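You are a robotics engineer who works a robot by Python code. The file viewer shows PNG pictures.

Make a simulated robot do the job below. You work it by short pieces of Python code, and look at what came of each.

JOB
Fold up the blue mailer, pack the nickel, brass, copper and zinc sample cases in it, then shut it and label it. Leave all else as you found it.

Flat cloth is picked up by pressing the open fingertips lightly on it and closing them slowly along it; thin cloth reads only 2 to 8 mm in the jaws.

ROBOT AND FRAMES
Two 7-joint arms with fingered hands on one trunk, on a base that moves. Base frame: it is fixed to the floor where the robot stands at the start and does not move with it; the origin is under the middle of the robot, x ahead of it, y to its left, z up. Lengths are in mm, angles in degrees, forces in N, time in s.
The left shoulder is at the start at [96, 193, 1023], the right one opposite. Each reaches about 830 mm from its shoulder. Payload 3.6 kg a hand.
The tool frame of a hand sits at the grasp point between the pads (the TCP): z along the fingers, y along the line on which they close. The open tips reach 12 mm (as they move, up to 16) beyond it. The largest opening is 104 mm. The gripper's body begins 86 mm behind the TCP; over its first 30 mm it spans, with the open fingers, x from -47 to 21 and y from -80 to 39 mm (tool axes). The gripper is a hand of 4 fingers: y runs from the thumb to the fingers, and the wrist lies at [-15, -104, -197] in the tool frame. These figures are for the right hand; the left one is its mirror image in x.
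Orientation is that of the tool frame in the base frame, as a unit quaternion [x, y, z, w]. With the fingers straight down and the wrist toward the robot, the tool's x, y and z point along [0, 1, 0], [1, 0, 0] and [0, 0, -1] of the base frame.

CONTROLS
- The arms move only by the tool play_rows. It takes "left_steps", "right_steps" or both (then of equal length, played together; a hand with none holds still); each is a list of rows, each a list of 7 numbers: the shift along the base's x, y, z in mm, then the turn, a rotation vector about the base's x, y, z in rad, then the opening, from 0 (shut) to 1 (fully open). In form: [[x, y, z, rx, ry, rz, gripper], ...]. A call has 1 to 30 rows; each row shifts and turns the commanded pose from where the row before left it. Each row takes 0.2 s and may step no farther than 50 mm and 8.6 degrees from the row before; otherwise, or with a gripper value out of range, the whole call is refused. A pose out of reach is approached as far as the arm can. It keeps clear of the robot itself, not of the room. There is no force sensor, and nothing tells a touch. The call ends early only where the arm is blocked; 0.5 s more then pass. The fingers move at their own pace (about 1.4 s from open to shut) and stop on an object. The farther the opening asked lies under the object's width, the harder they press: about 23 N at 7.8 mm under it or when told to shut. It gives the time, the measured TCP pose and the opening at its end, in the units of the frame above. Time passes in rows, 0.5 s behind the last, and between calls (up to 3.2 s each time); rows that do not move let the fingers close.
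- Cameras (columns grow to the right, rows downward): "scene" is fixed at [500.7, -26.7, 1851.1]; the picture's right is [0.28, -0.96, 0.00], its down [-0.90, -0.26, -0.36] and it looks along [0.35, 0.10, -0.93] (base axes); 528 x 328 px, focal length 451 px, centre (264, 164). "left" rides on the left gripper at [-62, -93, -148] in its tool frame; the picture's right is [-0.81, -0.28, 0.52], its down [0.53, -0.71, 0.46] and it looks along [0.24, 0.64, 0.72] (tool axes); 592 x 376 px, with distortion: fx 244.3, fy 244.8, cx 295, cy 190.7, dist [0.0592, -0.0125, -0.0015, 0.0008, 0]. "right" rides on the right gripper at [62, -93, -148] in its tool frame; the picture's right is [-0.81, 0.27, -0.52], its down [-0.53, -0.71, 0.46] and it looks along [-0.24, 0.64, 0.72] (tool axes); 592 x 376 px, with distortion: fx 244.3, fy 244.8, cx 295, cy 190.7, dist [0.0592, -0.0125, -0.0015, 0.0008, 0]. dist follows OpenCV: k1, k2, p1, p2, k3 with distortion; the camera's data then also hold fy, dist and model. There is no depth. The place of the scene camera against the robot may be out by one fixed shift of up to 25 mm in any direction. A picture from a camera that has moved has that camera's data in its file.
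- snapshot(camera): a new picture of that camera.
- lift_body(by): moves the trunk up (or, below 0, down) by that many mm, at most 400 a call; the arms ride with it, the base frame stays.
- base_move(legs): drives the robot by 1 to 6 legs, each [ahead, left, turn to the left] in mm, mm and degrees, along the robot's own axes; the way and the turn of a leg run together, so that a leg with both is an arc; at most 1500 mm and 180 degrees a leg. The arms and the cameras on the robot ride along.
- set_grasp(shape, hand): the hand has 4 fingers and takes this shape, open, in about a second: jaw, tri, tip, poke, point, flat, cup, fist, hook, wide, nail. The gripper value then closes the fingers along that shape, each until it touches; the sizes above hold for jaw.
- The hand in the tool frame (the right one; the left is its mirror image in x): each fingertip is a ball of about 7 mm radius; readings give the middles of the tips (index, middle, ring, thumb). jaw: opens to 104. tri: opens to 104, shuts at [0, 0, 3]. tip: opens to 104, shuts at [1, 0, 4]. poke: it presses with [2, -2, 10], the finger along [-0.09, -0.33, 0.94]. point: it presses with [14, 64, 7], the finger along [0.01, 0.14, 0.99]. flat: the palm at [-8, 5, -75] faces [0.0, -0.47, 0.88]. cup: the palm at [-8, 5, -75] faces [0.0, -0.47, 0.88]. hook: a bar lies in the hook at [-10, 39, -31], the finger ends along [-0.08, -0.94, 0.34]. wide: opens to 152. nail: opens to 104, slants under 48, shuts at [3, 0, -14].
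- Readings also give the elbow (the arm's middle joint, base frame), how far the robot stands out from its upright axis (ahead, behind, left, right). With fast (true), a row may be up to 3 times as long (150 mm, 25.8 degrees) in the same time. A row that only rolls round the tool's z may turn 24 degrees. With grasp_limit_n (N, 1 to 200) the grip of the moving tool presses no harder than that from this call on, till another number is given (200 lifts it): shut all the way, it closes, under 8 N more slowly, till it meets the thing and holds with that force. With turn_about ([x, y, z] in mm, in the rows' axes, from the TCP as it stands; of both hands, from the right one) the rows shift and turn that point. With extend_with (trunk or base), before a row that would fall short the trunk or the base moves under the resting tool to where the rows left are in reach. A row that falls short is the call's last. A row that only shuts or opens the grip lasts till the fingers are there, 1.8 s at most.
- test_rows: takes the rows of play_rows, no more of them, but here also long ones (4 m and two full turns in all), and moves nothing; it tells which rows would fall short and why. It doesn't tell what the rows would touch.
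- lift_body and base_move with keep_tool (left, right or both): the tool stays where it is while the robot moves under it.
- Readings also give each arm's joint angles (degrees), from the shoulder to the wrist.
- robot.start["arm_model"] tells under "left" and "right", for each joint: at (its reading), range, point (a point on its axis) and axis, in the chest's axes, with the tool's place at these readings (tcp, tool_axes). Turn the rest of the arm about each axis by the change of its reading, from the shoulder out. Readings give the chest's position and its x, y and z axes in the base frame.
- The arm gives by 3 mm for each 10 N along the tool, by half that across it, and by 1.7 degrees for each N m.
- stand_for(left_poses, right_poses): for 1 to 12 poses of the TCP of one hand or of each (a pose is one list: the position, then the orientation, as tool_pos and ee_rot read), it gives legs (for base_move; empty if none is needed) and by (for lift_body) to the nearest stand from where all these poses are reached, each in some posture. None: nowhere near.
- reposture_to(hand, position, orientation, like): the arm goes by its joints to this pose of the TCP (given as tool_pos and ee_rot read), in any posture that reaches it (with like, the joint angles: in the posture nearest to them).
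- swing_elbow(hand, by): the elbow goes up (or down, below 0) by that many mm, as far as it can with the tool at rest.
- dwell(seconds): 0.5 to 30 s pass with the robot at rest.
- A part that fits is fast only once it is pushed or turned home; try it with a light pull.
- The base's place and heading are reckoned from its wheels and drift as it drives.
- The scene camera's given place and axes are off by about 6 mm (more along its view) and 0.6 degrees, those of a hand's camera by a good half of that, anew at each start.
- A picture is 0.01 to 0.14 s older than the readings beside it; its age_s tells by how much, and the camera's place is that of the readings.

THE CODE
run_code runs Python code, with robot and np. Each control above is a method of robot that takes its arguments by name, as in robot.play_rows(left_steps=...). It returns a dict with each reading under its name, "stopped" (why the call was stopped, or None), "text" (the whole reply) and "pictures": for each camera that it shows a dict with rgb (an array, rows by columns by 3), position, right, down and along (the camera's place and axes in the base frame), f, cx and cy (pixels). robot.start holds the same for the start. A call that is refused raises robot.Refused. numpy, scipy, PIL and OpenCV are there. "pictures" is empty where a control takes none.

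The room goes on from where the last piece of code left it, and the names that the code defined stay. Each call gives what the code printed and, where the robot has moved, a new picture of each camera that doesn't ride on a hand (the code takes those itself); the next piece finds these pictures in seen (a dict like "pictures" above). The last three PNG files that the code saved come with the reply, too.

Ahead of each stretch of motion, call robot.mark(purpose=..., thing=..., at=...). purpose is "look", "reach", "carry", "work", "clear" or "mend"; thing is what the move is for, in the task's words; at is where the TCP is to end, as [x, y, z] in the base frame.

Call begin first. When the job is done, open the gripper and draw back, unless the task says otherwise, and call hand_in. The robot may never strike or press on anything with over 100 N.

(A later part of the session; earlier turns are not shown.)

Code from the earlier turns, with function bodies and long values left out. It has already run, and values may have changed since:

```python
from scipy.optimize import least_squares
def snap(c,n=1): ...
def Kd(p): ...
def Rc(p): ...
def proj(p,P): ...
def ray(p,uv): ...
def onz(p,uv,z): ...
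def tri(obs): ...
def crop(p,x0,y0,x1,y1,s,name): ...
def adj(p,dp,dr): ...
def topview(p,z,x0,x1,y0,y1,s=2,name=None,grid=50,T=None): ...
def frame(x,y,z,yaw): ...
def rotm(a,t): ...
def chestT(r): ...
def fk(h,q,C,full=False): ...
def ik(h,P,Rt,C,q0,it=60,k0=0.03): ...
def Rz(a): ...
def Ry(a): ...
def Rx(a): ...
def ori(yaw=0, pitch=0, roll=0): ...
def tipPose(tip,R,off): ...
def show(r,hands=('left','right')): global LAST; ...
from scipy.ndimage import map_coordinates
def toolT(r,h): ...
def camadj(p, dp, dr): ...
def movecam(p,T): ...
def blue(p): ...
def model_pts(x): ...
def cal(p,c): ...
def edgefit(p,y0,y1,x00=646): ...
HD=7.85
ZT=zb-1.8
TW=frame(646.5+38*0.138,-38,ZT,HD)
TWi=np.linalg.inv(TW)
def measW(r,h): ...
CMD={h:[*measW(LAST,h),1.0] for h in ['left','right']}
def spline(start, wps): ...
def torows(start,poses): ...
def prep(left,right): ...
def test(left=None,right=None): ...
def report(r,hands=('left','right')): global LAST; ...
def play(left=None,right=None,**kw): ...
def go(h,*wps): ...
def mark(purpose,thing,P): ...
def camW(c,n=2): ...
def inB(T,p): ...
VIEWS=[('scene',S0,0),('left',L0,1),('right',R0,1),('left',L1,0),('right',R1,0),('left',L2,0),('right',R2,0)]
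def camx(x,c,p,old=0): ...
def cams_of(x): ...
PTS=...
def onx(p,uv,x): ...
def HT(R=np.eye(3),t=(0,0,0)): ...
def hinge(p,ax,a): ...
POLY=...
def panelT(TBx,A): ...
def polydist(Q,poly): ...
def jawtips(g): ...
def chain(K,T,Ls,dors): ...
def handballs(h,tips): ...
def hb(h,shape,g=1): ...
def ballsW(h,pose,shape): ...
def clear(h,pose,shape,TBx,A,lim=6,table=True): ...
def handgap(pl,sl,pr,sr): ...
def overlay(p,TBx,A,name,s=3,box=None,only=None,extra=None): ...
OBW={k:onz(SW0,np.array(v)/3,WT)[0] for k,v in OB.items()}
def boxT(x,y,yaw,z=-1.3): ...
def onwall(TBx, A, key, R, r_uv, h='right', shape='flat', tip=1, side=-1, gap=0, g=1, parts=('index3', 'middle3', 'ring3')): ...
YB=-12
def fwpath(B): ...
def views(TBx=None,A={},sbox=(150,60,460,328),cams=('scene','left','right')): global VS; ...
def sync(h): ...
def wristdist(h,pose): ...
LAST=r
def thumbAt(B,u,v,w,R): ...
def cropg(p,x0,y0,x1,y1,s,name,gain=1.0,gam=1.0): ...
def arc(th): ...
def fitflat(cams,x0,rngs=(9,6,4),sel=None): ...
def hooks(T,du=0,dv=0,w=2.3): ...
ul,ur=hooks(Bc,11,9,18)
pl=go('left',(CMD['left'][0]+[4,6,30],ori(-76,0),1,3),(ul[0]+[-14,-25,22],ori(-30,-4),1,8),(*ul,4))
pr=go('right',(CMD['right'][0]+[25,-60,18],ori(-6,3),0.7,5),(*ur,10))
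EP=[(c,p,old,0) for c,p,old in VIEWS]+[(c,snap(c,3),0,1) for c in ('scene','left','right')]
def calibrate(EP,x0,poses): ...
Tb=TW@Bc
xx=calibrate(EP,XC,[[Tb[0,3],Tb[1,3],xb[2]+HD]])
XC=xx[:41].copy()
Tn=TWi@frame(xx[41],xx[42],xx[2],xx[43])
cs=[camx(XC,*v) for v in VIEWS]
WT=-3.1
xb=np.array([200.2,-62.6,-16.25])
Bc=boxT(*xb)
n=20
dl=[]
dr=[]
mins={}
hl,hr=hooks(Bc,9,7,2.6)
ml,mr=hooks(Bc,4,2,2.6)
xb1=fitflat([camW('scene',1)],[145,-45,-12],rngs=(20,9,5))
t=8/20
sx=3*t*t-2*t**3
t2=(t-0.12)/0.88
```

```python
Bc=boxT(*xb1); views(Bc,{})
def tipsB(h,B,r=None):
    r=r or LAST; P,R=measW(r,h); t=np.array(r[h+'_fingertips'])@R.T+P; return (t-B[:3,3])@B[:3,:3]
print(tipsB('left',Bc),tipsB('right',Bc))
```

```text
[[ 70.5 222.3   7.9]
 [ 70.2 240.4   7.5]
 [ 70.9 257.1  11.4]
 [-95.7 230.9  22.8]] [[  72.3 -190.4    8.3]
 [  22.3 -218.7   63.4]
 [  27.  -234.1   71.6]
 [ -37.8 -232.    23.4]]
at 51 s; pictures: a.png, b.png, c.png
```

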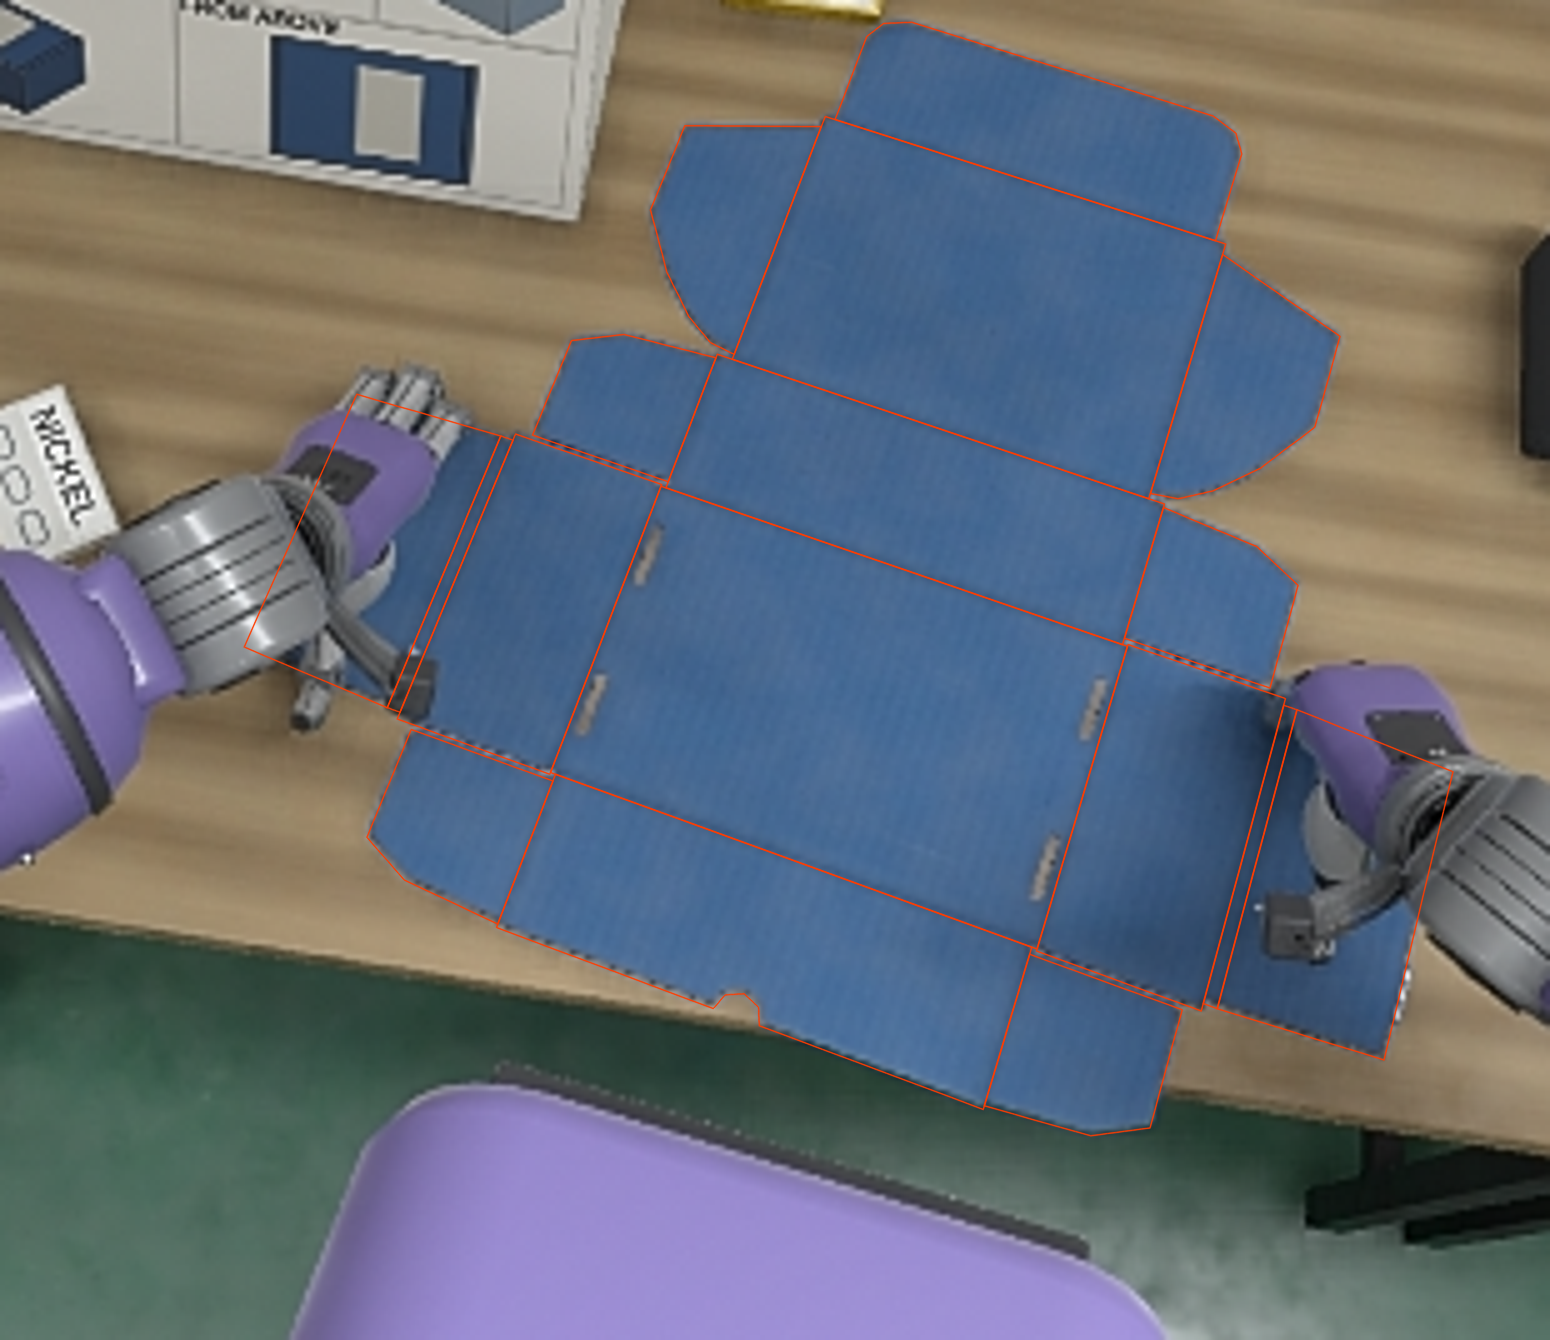

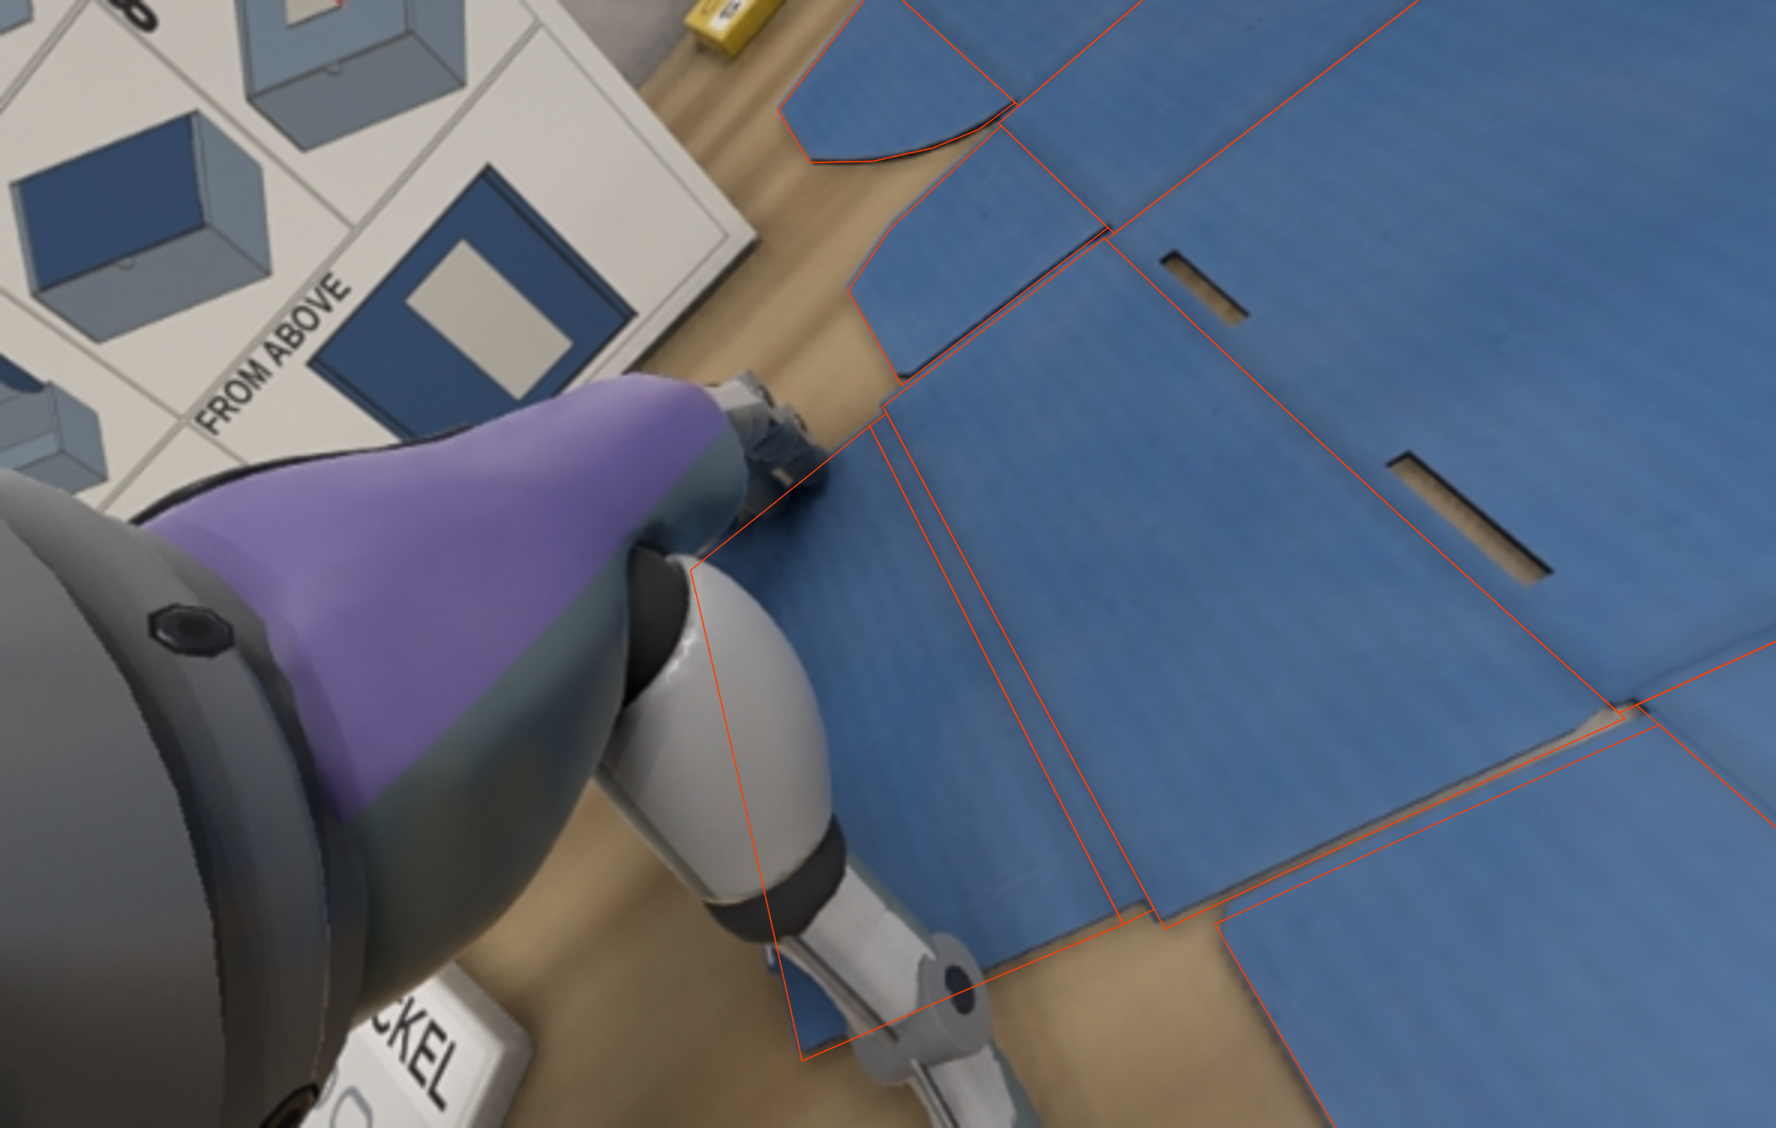

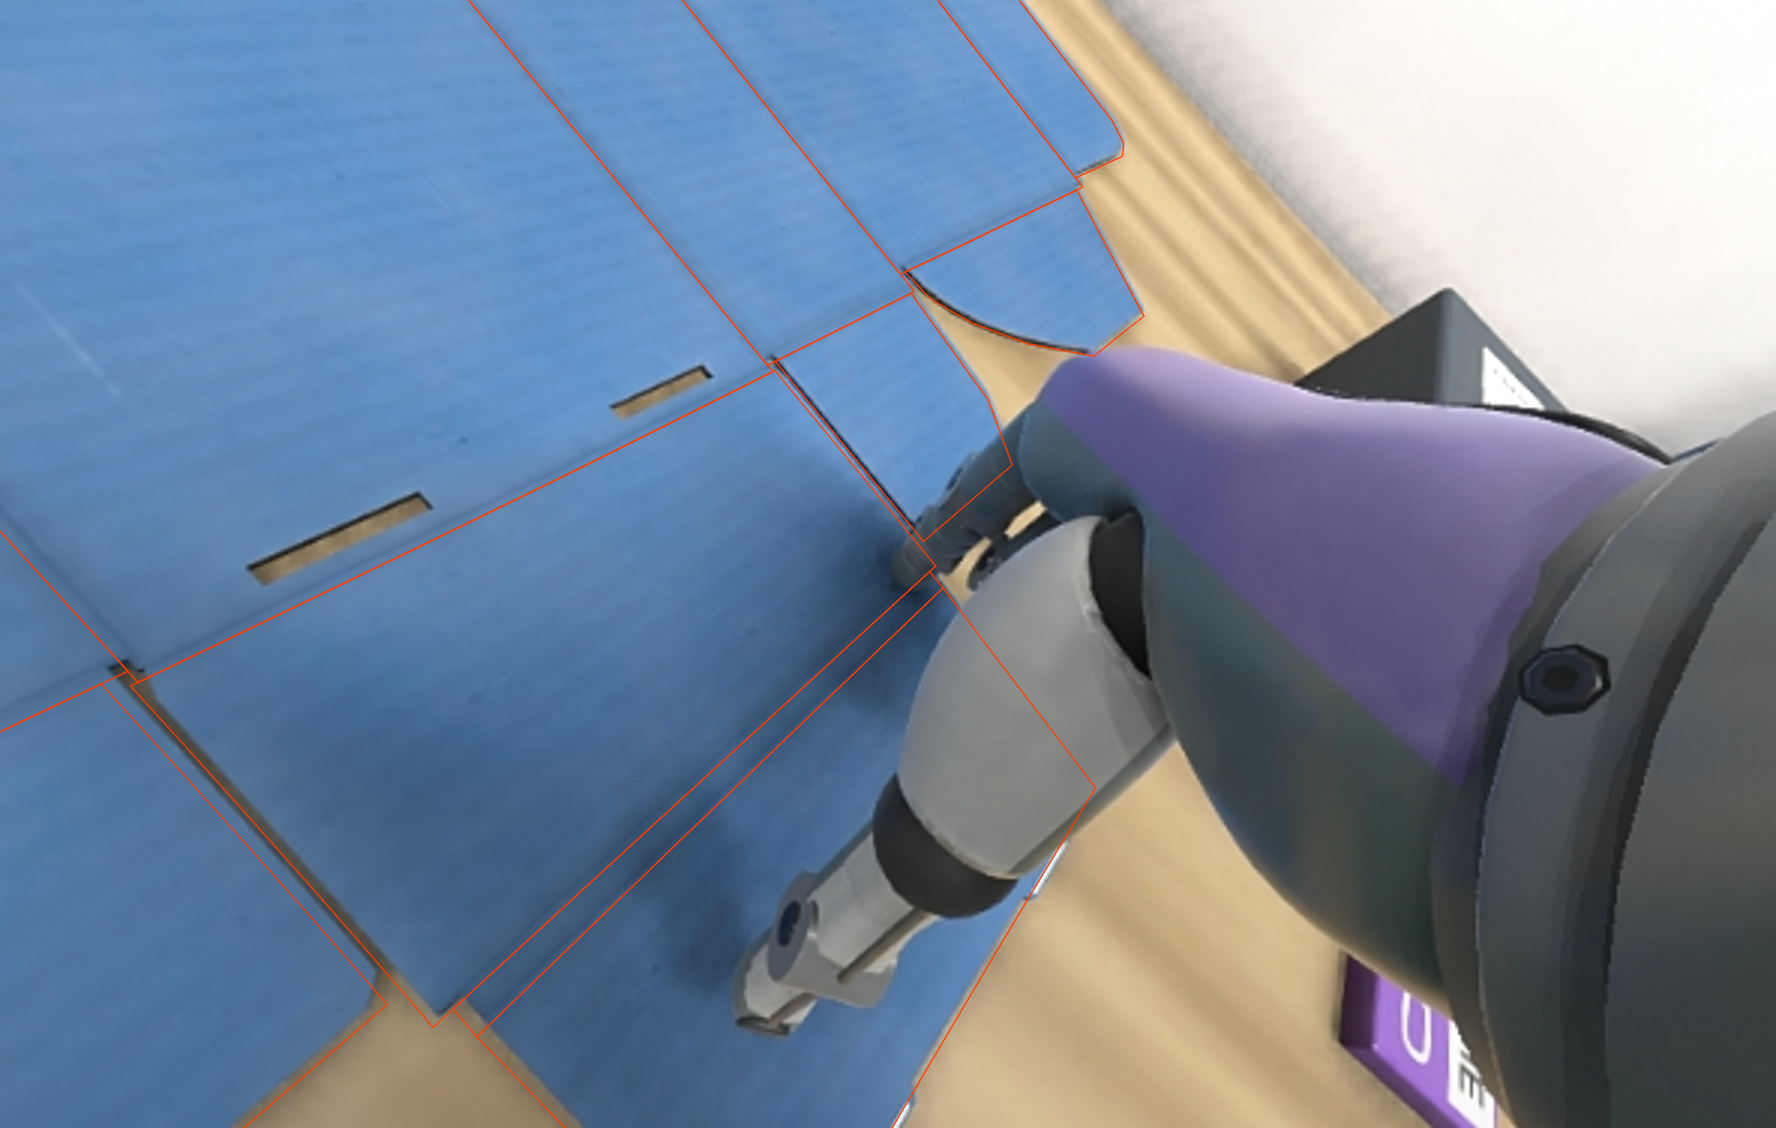

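```python
relL=np.linalg.inv(Bc)@HT(CMD['left'][1],CMD['left'][0]); relR=np.linalg.inv(Bc)@HT(CMD['right'][1],CMD['right'][0])
n=16; dl=[];dr=[];plan=[]; mins={}
for k in range(1,n+1):
    t=k/n; sx=0.5*t+0.5*(3*t*t-2*t**3)
    xp=xb1+(np.array([44,-30,0])-xb1)*sx; T=boxT(*xp); a=T@relL; b=T@relR; plan.append(xp)
    dl.append((a[:3,3],a[:3,:3],1.)); dr.append((b[:3,3],b[:3,:3],1.))
    for nm in ['boardFR','brass1','brass2','nickel']:
        q=(OBW[nm]-T[:3,3])@T[:3,:3]; d=min(polydist(q[None,:2],P)[0] for P in POLY.values()); mins[nm]=min(mins.get(nm,999),round(d))
print(mins)
r=play(left=dl[:6],right=dr[:6])
xb2=fitflat([camW('scene',1)],plan[5],rngs=(25,12,5)); print(plan[5]); print(tipsB('left',boxT(*xb2))[:2],tipsB('right',boxT(*xb2))[0])
```

```text
{'boardFR': 10, 'brass1': 67, 'brass2': 7, 'nickel': 75}
t 54.9 stopped: None chest [326.6, -60.2, 1196.1]
left W [135.5 184.9  -1.6] err [-0.3 -1.1  0.6] [ 0.1 -0.4 -0.4] w 152.1 q [76.9, 49.2, -73.1, 107.6, 35.7, -63.4, 54.5] 
   tips [[-6.6, 83.3, -13.9], [10.8, 83.3, -13.8], [28.2, 83.0, -17.2], [-0.1, -83.7, -15.3]]
right W [ 107.8 -255.    16.2] err [0.5 0.6 3.8] [-0.1 -0.6 -0.4] w 89.9 q [113.5, 67.9, -117.1, 110.0, 51.5, -39.1, 49.4] 
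   tips [[-0.6, 51.4, 4.0], [-9.3, -4.2, -46.6], [-25.4, -6.3, -54.6], [-0.2, -59.6, 0.6]]
fit [118.54, -45.76, -7.04] 122 0.21
[116.7 -44.5  -7.5]
[[ 72.5 221.9   6.8]
 [ 73.  239.3   6.8]] [  62.7 -192.1    7.8]
at 56 s; pictures: scene
```

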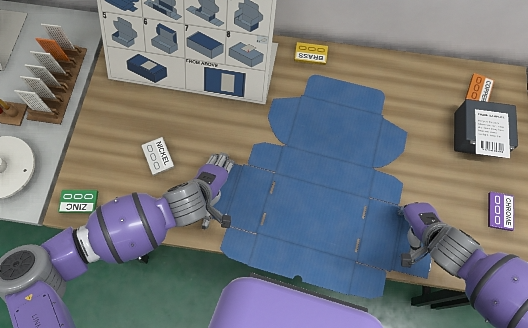

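```python
r=play(left=dl[6:],right=dr[6:])
xb2=fitflat([camW('scene',2)],plan[-1],rngs=(25,12,5),sel=lambda P:P[:,0]>-40); Bc=boxT(*xb2); print(tipsB('left',Bc)[:2],tipsB('right',Bc)[0])
views(Bc,{})
```

```text
t 60.0 stopped: None chest [326.1, -60.5, 1194.4]
left W [ 31.9 201.4  -0.9] err [-0.8  0.4  1.3] [ 0.1 -0.5 -0.3] w 152.0 q [69.2, 60.0, -75.6, 129.5, 23.6, -72.5, 73.7] 
   tips [[-6.6, 83.3, -13.9], [11.0, 82.6, -13.3], [28.2, 83.0, -17.2], [-0.1, -83.7, -15.3]]
right W [  62.7 -240.3   16.8] err [0.3 0.3 4.4] [ 0.2 -0.4 -0.2] w 90.0 q [115.6, 72.7, -120.6, 118.6, 49.4, -38.1, 45.1] 
   tips [[-0.8, 48.8, 5.0], [-9.3, -4.2, -46.6], [-25.4, -6.3, -54.6], [-0.2, -59.6, 0.6]]
fit [46.82, -32.05, 0.8] 99 0.24
[[ 72.2 224.2   7.7]
 [ 72.  241.9   7.2]] [  58.2 -192.7    7.6]
at 64 s; pictures: scene, a.png, b.png, c.png
```

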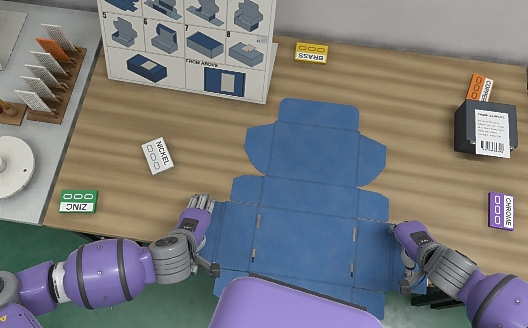

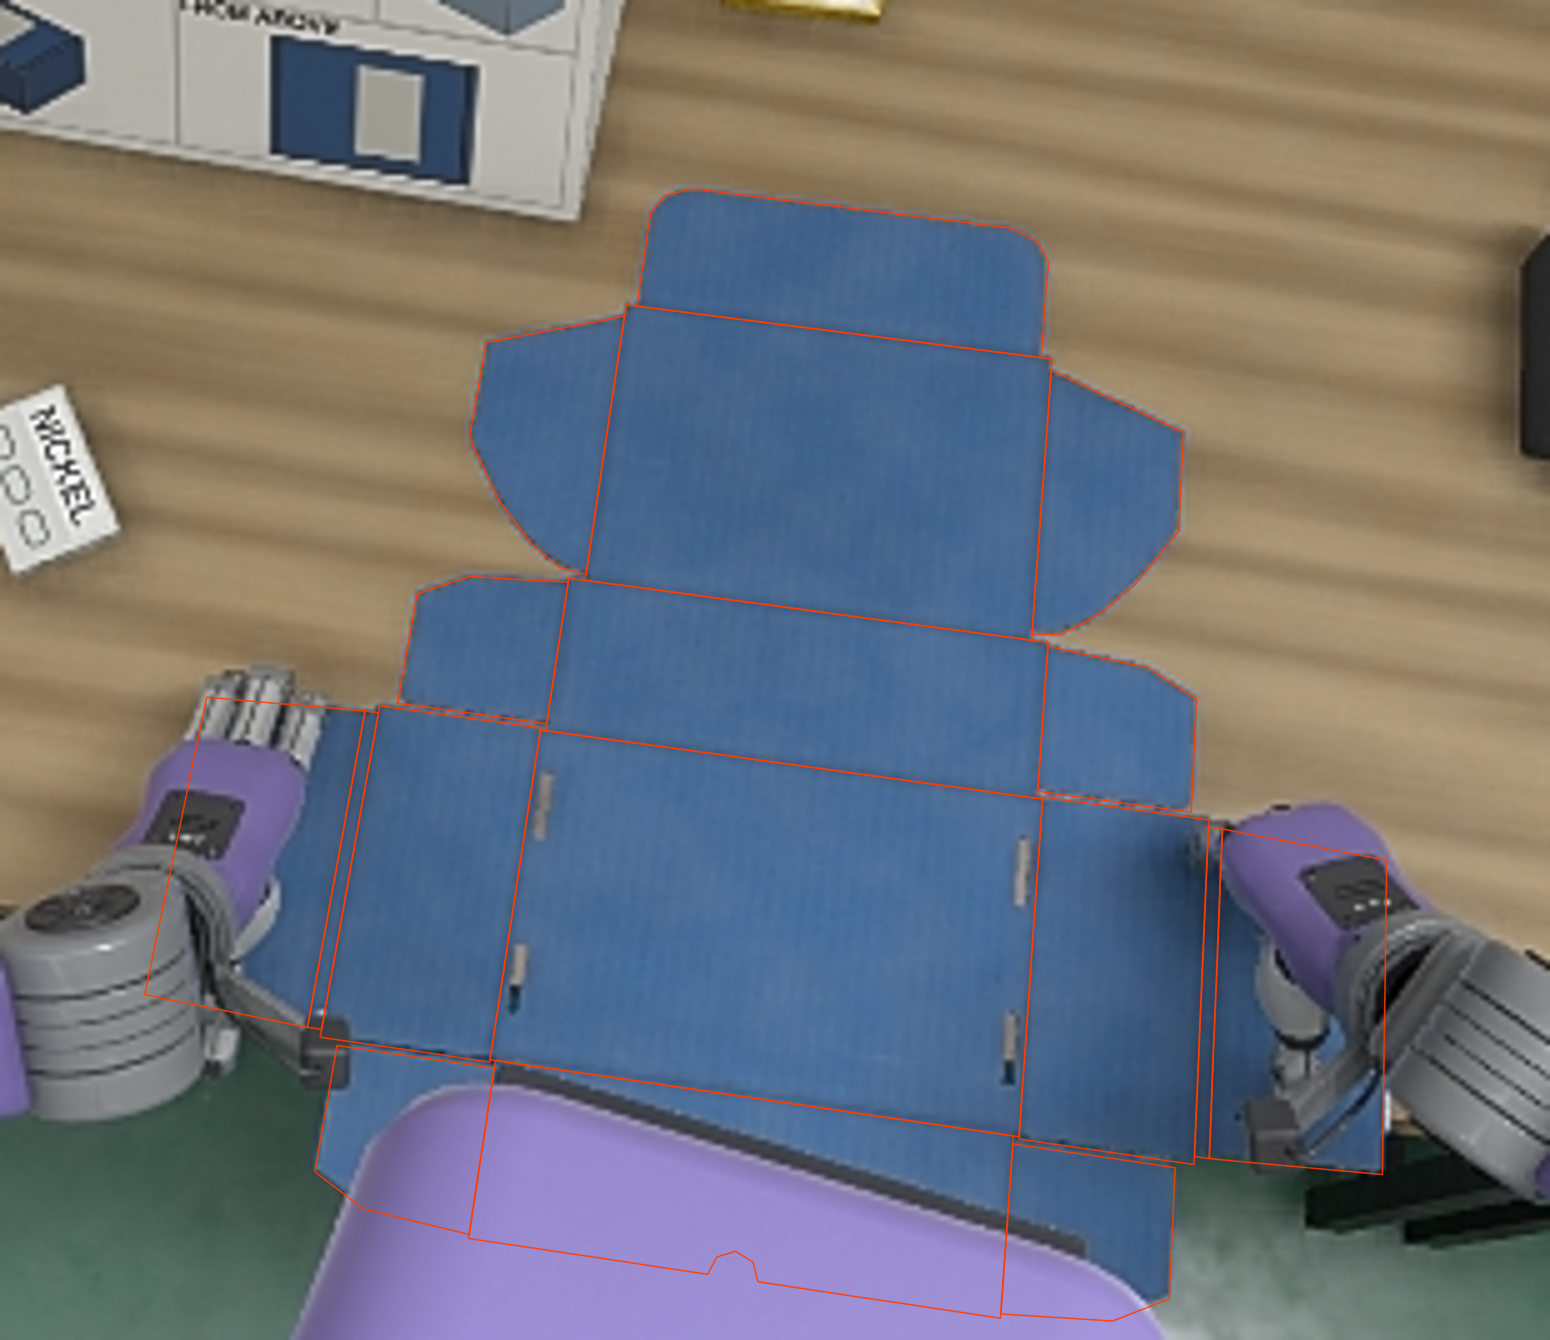

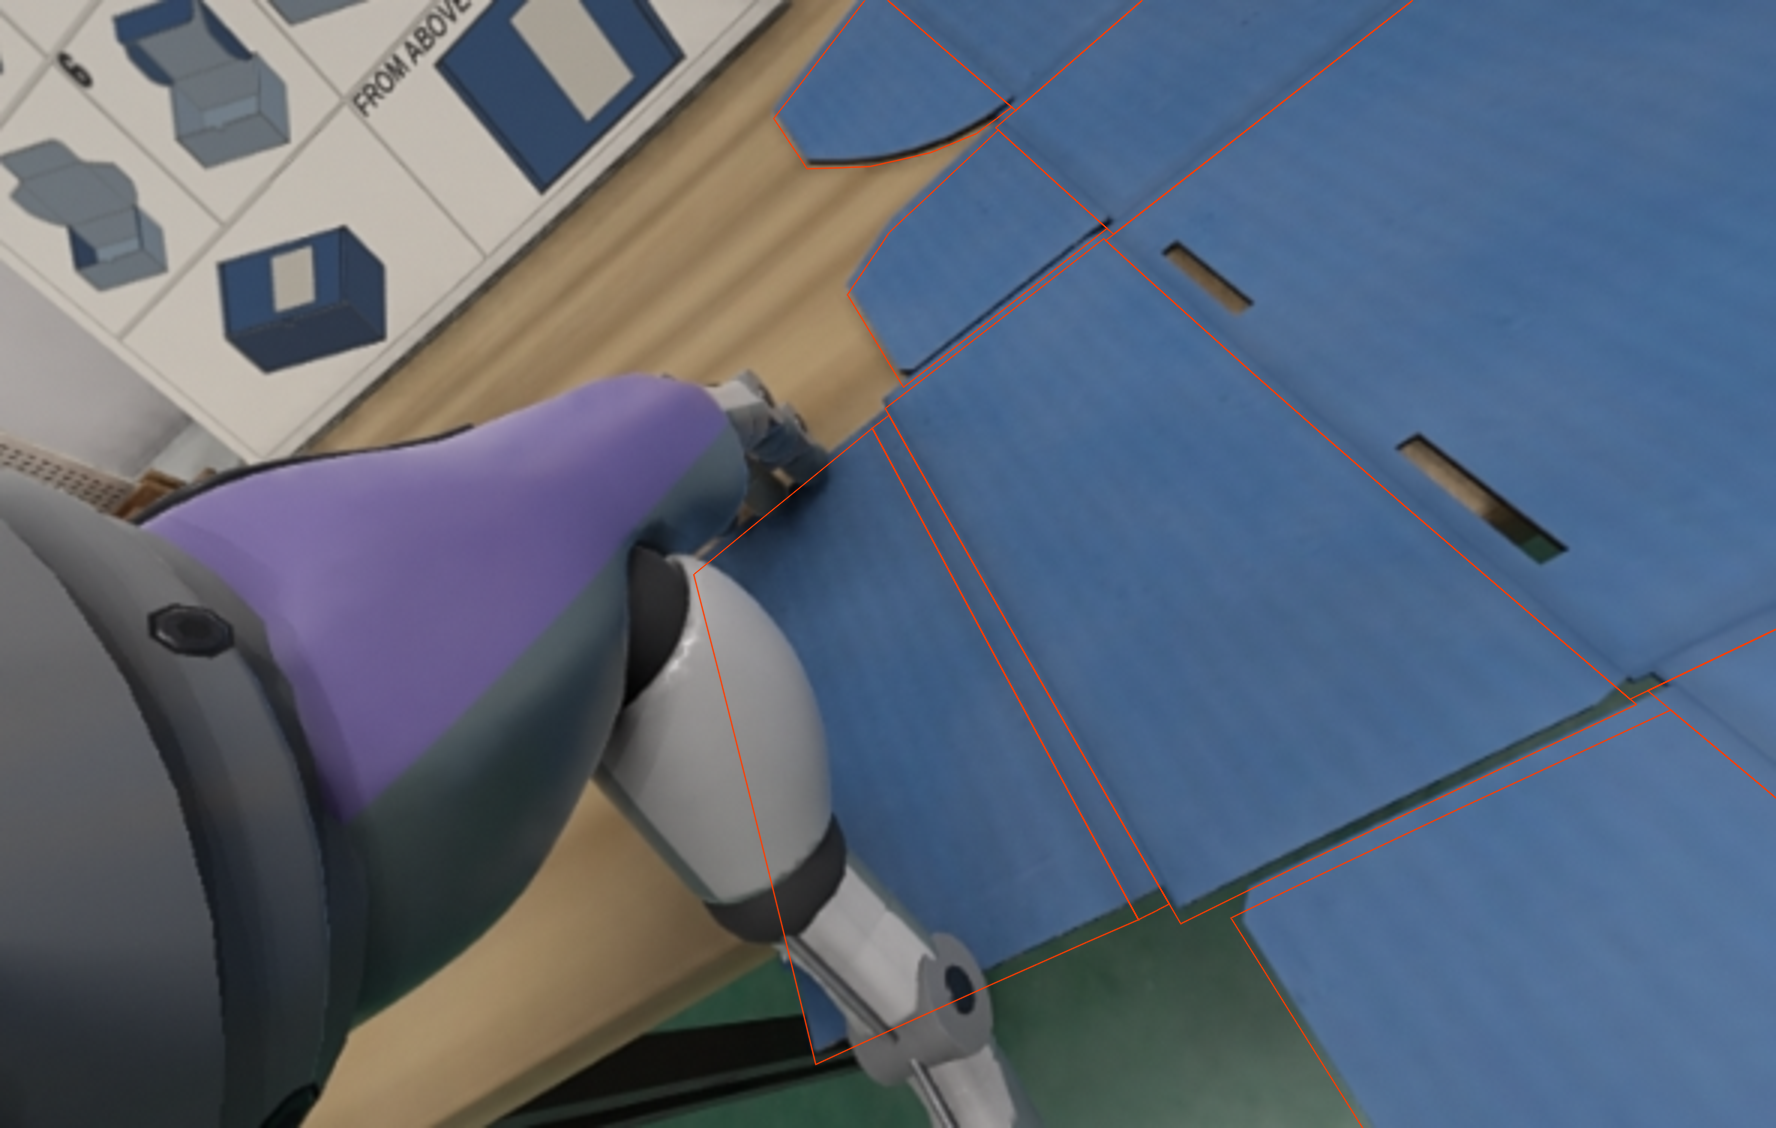

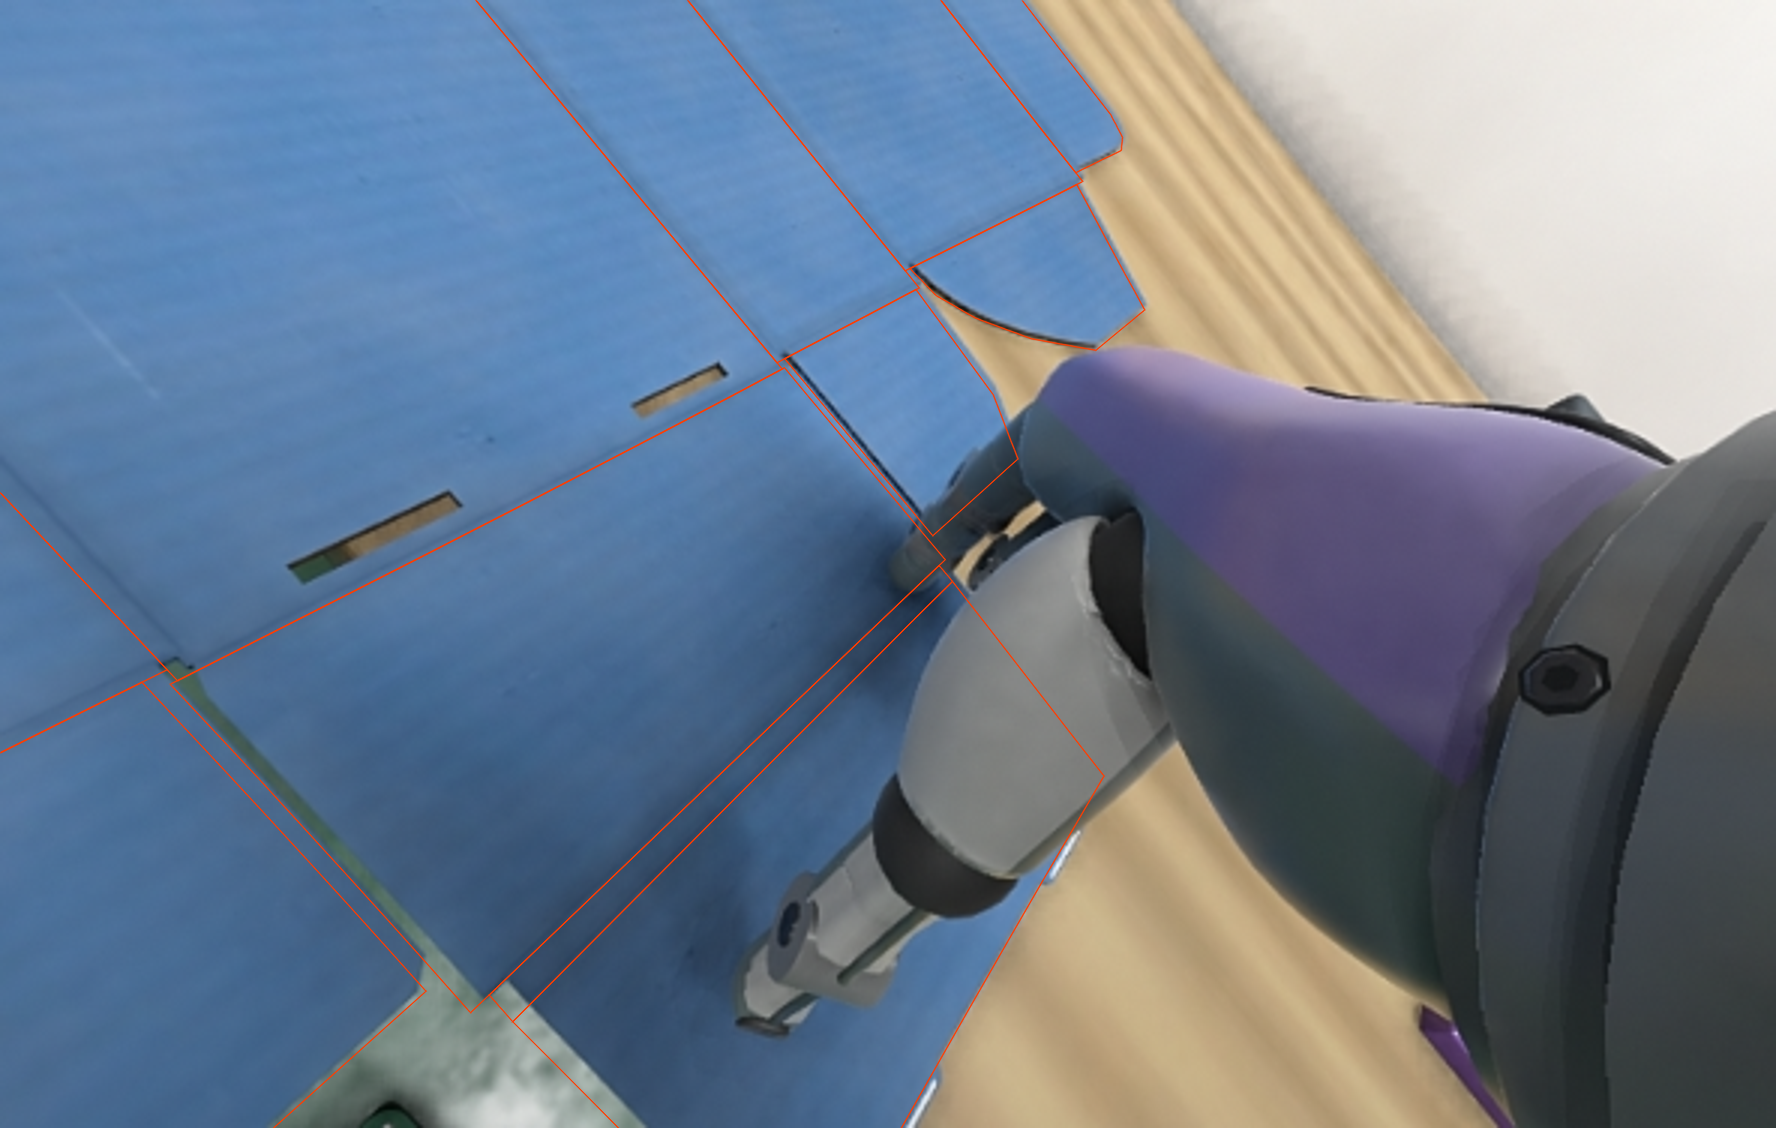

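```python
def fitpts(obs,x0,A0,free,tilt=False,w0=-1.3,sig=None):
    # obs: (cam, panel, (u,v,side offset), (px,py))
    def build(x):
        T=boxT(x[0],x[1],x[2],w0); A=dict(A0); A.update(dict(zip(free,x[3:3+len(free)])))
        return T,A
    def res(x):
        T,A=build(x); PT=panelT(T,A)
        r=[proj(c,inB(PT[k],p))[0]-np.array(uv) for c,k,p,uv in obs]
        r.append((x[:3]-x0)/np.array(sig or [20,20,10])); r.append((x[3:]-[A0.get(k,0) for k in free])/60.)
        return np.nan_to_num(np.concatenate(r),nan=50)
    s=least_squares(res,np.r_[x0,[A0.get(k,0) for k in free]],loss='soft_l1'); T,A=build(s.x)
    print('pose',np.round(s.x[:3],2).tolist(),{k:round(float(A[k]),1) for k in free},'res',np.round(s.fun[:2*len(obs)],1).tolist()); return s.x[:3],A
oL=[(VS['left'],'base',(u,v,1.3),np.array(p)/3) for (u,v),p in [((57,115.3),(1162,253)),((57,109.5),(1177,241)),((24.6,109.5),(1254,302)),((24.6,115.3),(1240,316)),((-24.6,115.3),(1397,446)),((-24.6,109.5),(1418,432)),((-57,109.5),(1569,548)),((-57,115.3),(1544,565))]]
oR=[(VS['right'],'base',(u,v,1.3),np.array(p)/3) for (u,v),p in [((57,-109.5),(720,361)),((57,-115.3),(729,373)),((24.6,-109.5),(631,404)),((24.6,-115.3),(639,418)),((-24.6,-109.5),(449,490)),((-24.6,-115.3),(462,506)),((-57,-109.5),(287,566)),((-57,-115.3),(301,585))]]
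for o in oL+oR: print(o[2][:2],(onz(o[0],o[3],0)[0]-Bc[:3,3])@Bc[:3,:3])
fitpts(oL+oR,xb2,{},[])
print(onz(VS['left'],np.array([[1507,530],[640,1035]])/3,WT),onz(VS['right'],np.array([[352,552],[700,1000],[930,1100]])/3,WT))
```

```text
(57, 115.3) [ 58.8 112.6   1.3]
(57, 109.5) [ 59.  108.2   1.3]
(24.6, 109.5) [ 27.7 107.9   1.3]
(24.6, 115.3) [ 26.7 112.1   1.3]
(-24.6, 115.3) [-22.5 112.2   1.3]
(-24.6, 109.5) [-22.2 108.    1.3]
(-57, 109.5) [-54.3 107.9   1.3]
(-57, 115.3) [-54.8 112.3   1.3]
(57, -109.5) [  59.8 -109.     1.3]
(57, -115.3) [  59.4 -113.3    1.3]
(24.6, -109.5) [  27.5 -109.1    1.3]
(24.6, -115.3) [  26.6 -113.4    1.3]
(-24.6, -109.5) [ -22.3 -109.2    1.3]
(-24.6, -115.3) [ -22.5 -113.6    1.3]
(-57, -109.5) [ -54.3 -109.3    1.3]
(-57, -115.3) [ -54.8 -113.8    1.3]
pose [48.76, -33.17, 0.7] {} res [-1.9, 1.0, -0.2, -0.0, 0.4, 1.1, -2.6, 1.8, -3.3, 2.0, -0.4, 0.7, -0.2, 1.4, -4.0, 2.2, 0.4, 2.0, 1.8, 3.2, 0.2, 2.1, 2.4, 3.2, 0.6, 2.1, 2.3, 3.5, -0.4, 2.4, 2.0, 3.8]
[[ -0.6  77.7  -3.1]
 [ -4.6 294.5  -3.1]] [[   4.4 -143.7   -3.1]
 [  -0.5 -260.5   -3.1]
 [  22.  -315.2   -3.1]]
at 64 s; pictures: none, as the robot has not moved
```

```python
XE=1.0
def shift(h,d,n=1,R=None,g=None): return (CMD[h][0]+np.array(d,float),CMD[h][1] if R is None else R,CMD[h][2] if g is None else g,n)
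B1=boxT(40,-33,0.3)
Rh=ori(-70,1.5); Ph=inB(B1,[6,22,0])
mark('carry','blue mailer',CMD['left'][0]+[-8,0,0])
r=play(left=go('left',shift('left',[-8,0,0],3)),right=go('right',shift('right',[-11,0,0],3)))
mark('reach','floor of the blue mailer',[Ph[0],Ph[1],-8])
pl=go('left',shift('left',[5,0,3],1),shift('left',[8,-12,26],2,ori(-6,-3)),(np.array([Ph[0],Ph[1]+8,16.]),ori(-66,1.5),1,10))
pr=go('right',shift('right',[0,0,4],1),shift('right',[-10,-20,30],3),(np.array([-30,-315,75.]),ori(32,3),1,6))
test(left=pl,right=pr)
r=play(left=pl,right=pr)
r=robot.set_grasp(shape='flat',hand='right'); report(r)
xb2=fitflat([camW('scene',2)],[38,-32,0.3],rngs=(12,5),sel=lambda P:P[:,0]>-40)
views(B1,{},cams=('scene','left'))
```

```text
t 65.0 stopped: None chest [326.4, -60.4, 1194.3]
left W [ 24.1 202.1  -0.1] err [-0.6  1.1  2.1] [ 0.1 -0.5 -0.2] w 152.0 q [68.3, 60.6, -75.7, 131.0, 22.6, -73.0, 74.6] 
   tips [[-6.6, 83.3, -13.9], [11.3, 85.2, -14.4], [28.2, 83.0, -17.2], [-0.1, -83.7, -15.3]]
right W [  53.3 -240.    17.3] err [1.9 0.6 4.9] [ 0.2 -0.4 -0.2] w 89.4 q [115.0, 74.3, -120.5, 120.7, 47.7, -38.7, 46.0] 
   tips [[1.3, 49.8, 4.0], [-9.3, -4.2, -46.6], [-25.4, -6.3, -54.6], [-0.2, -59.6, 0.6]]
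every row is in reach
left fingertips at the last pose, as now bent (base frame): [[735.0, -108.0, 835.0], [750.0, -99.0, 835.0], [764.0, -89.0, 838.0], [652.0, 37.0, 832.0]]
right fingertips at the last pose, as now bent (base frame): [[703.0, -320.0, 879.0], [666.0, -364.0, 927.0], [673.0, -378.0, 935.0], [619.0, -391.0, 876.0]]
t 69.1 stopped: None chest [325.1, -60.1, 1192.8]
left W [44.9 -4.5 16.3] err [-1.  -1.5  0.3] [-0.  -0.2 -0.1] w 151.8 q [87.0, 35.7, -87.8, 112.8, 52.0, -47.8, 15.4] 
   tips [[-5.8, 82.6, -14.0], [10.7, 82.6, -13.0], [28.2, 83.0, -17.2], [-0.1, -83.7, -15.3]]
right W [ -29.6 -313.5   78.9] err [0.4 1.5 3.9] [-0.2  0.4 -0.1] w 97.4 q [120.1, 108.6, -116.7, 130.1, 81.8, -33.9, -12.5] 
   tips [[0.4, 57.4, 2.5], [-9.3, -4.2, -46.6], [-25.4, -6.3, -54.6], [-0.2, -59.6, 0.6]]
t 70.3 stopped: None chest [325.1, -60.1, 1192.8]
left W [45.  -4.4 16.2] err [-0.9 -1.4  0.2] [-0.  -0.2 -0.1] w 151.8 q [87.0, 35.7, -87.8, 112.7, 52.0, -47.8, 15.4] 
   tips [[-5.8, 82.6, -14.0], [10.7, 82.6, -13.0], [28.2, 83.0, -17.2], [-0.1, -83.7, -15.3]]
right W [ -29.5 -313.5   78.9] err [0.5 1.5 3.9] [-0.2  0.4 -0.1] w 0.3 q [120.1, 108.6, -116.7, 130.1, 81.8, -33.9, -12.5] 
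   tips [[11.4, 91.6, -19.1], [-12.4, 98.4, -12.8], [-31.7, 89.1, -15.0], [45.0, 53.1, -45.1]]
fit [39.41, -31.25, 0.62] 118 0.26
at 70 s; pictures: scene, a.png, b.png
```

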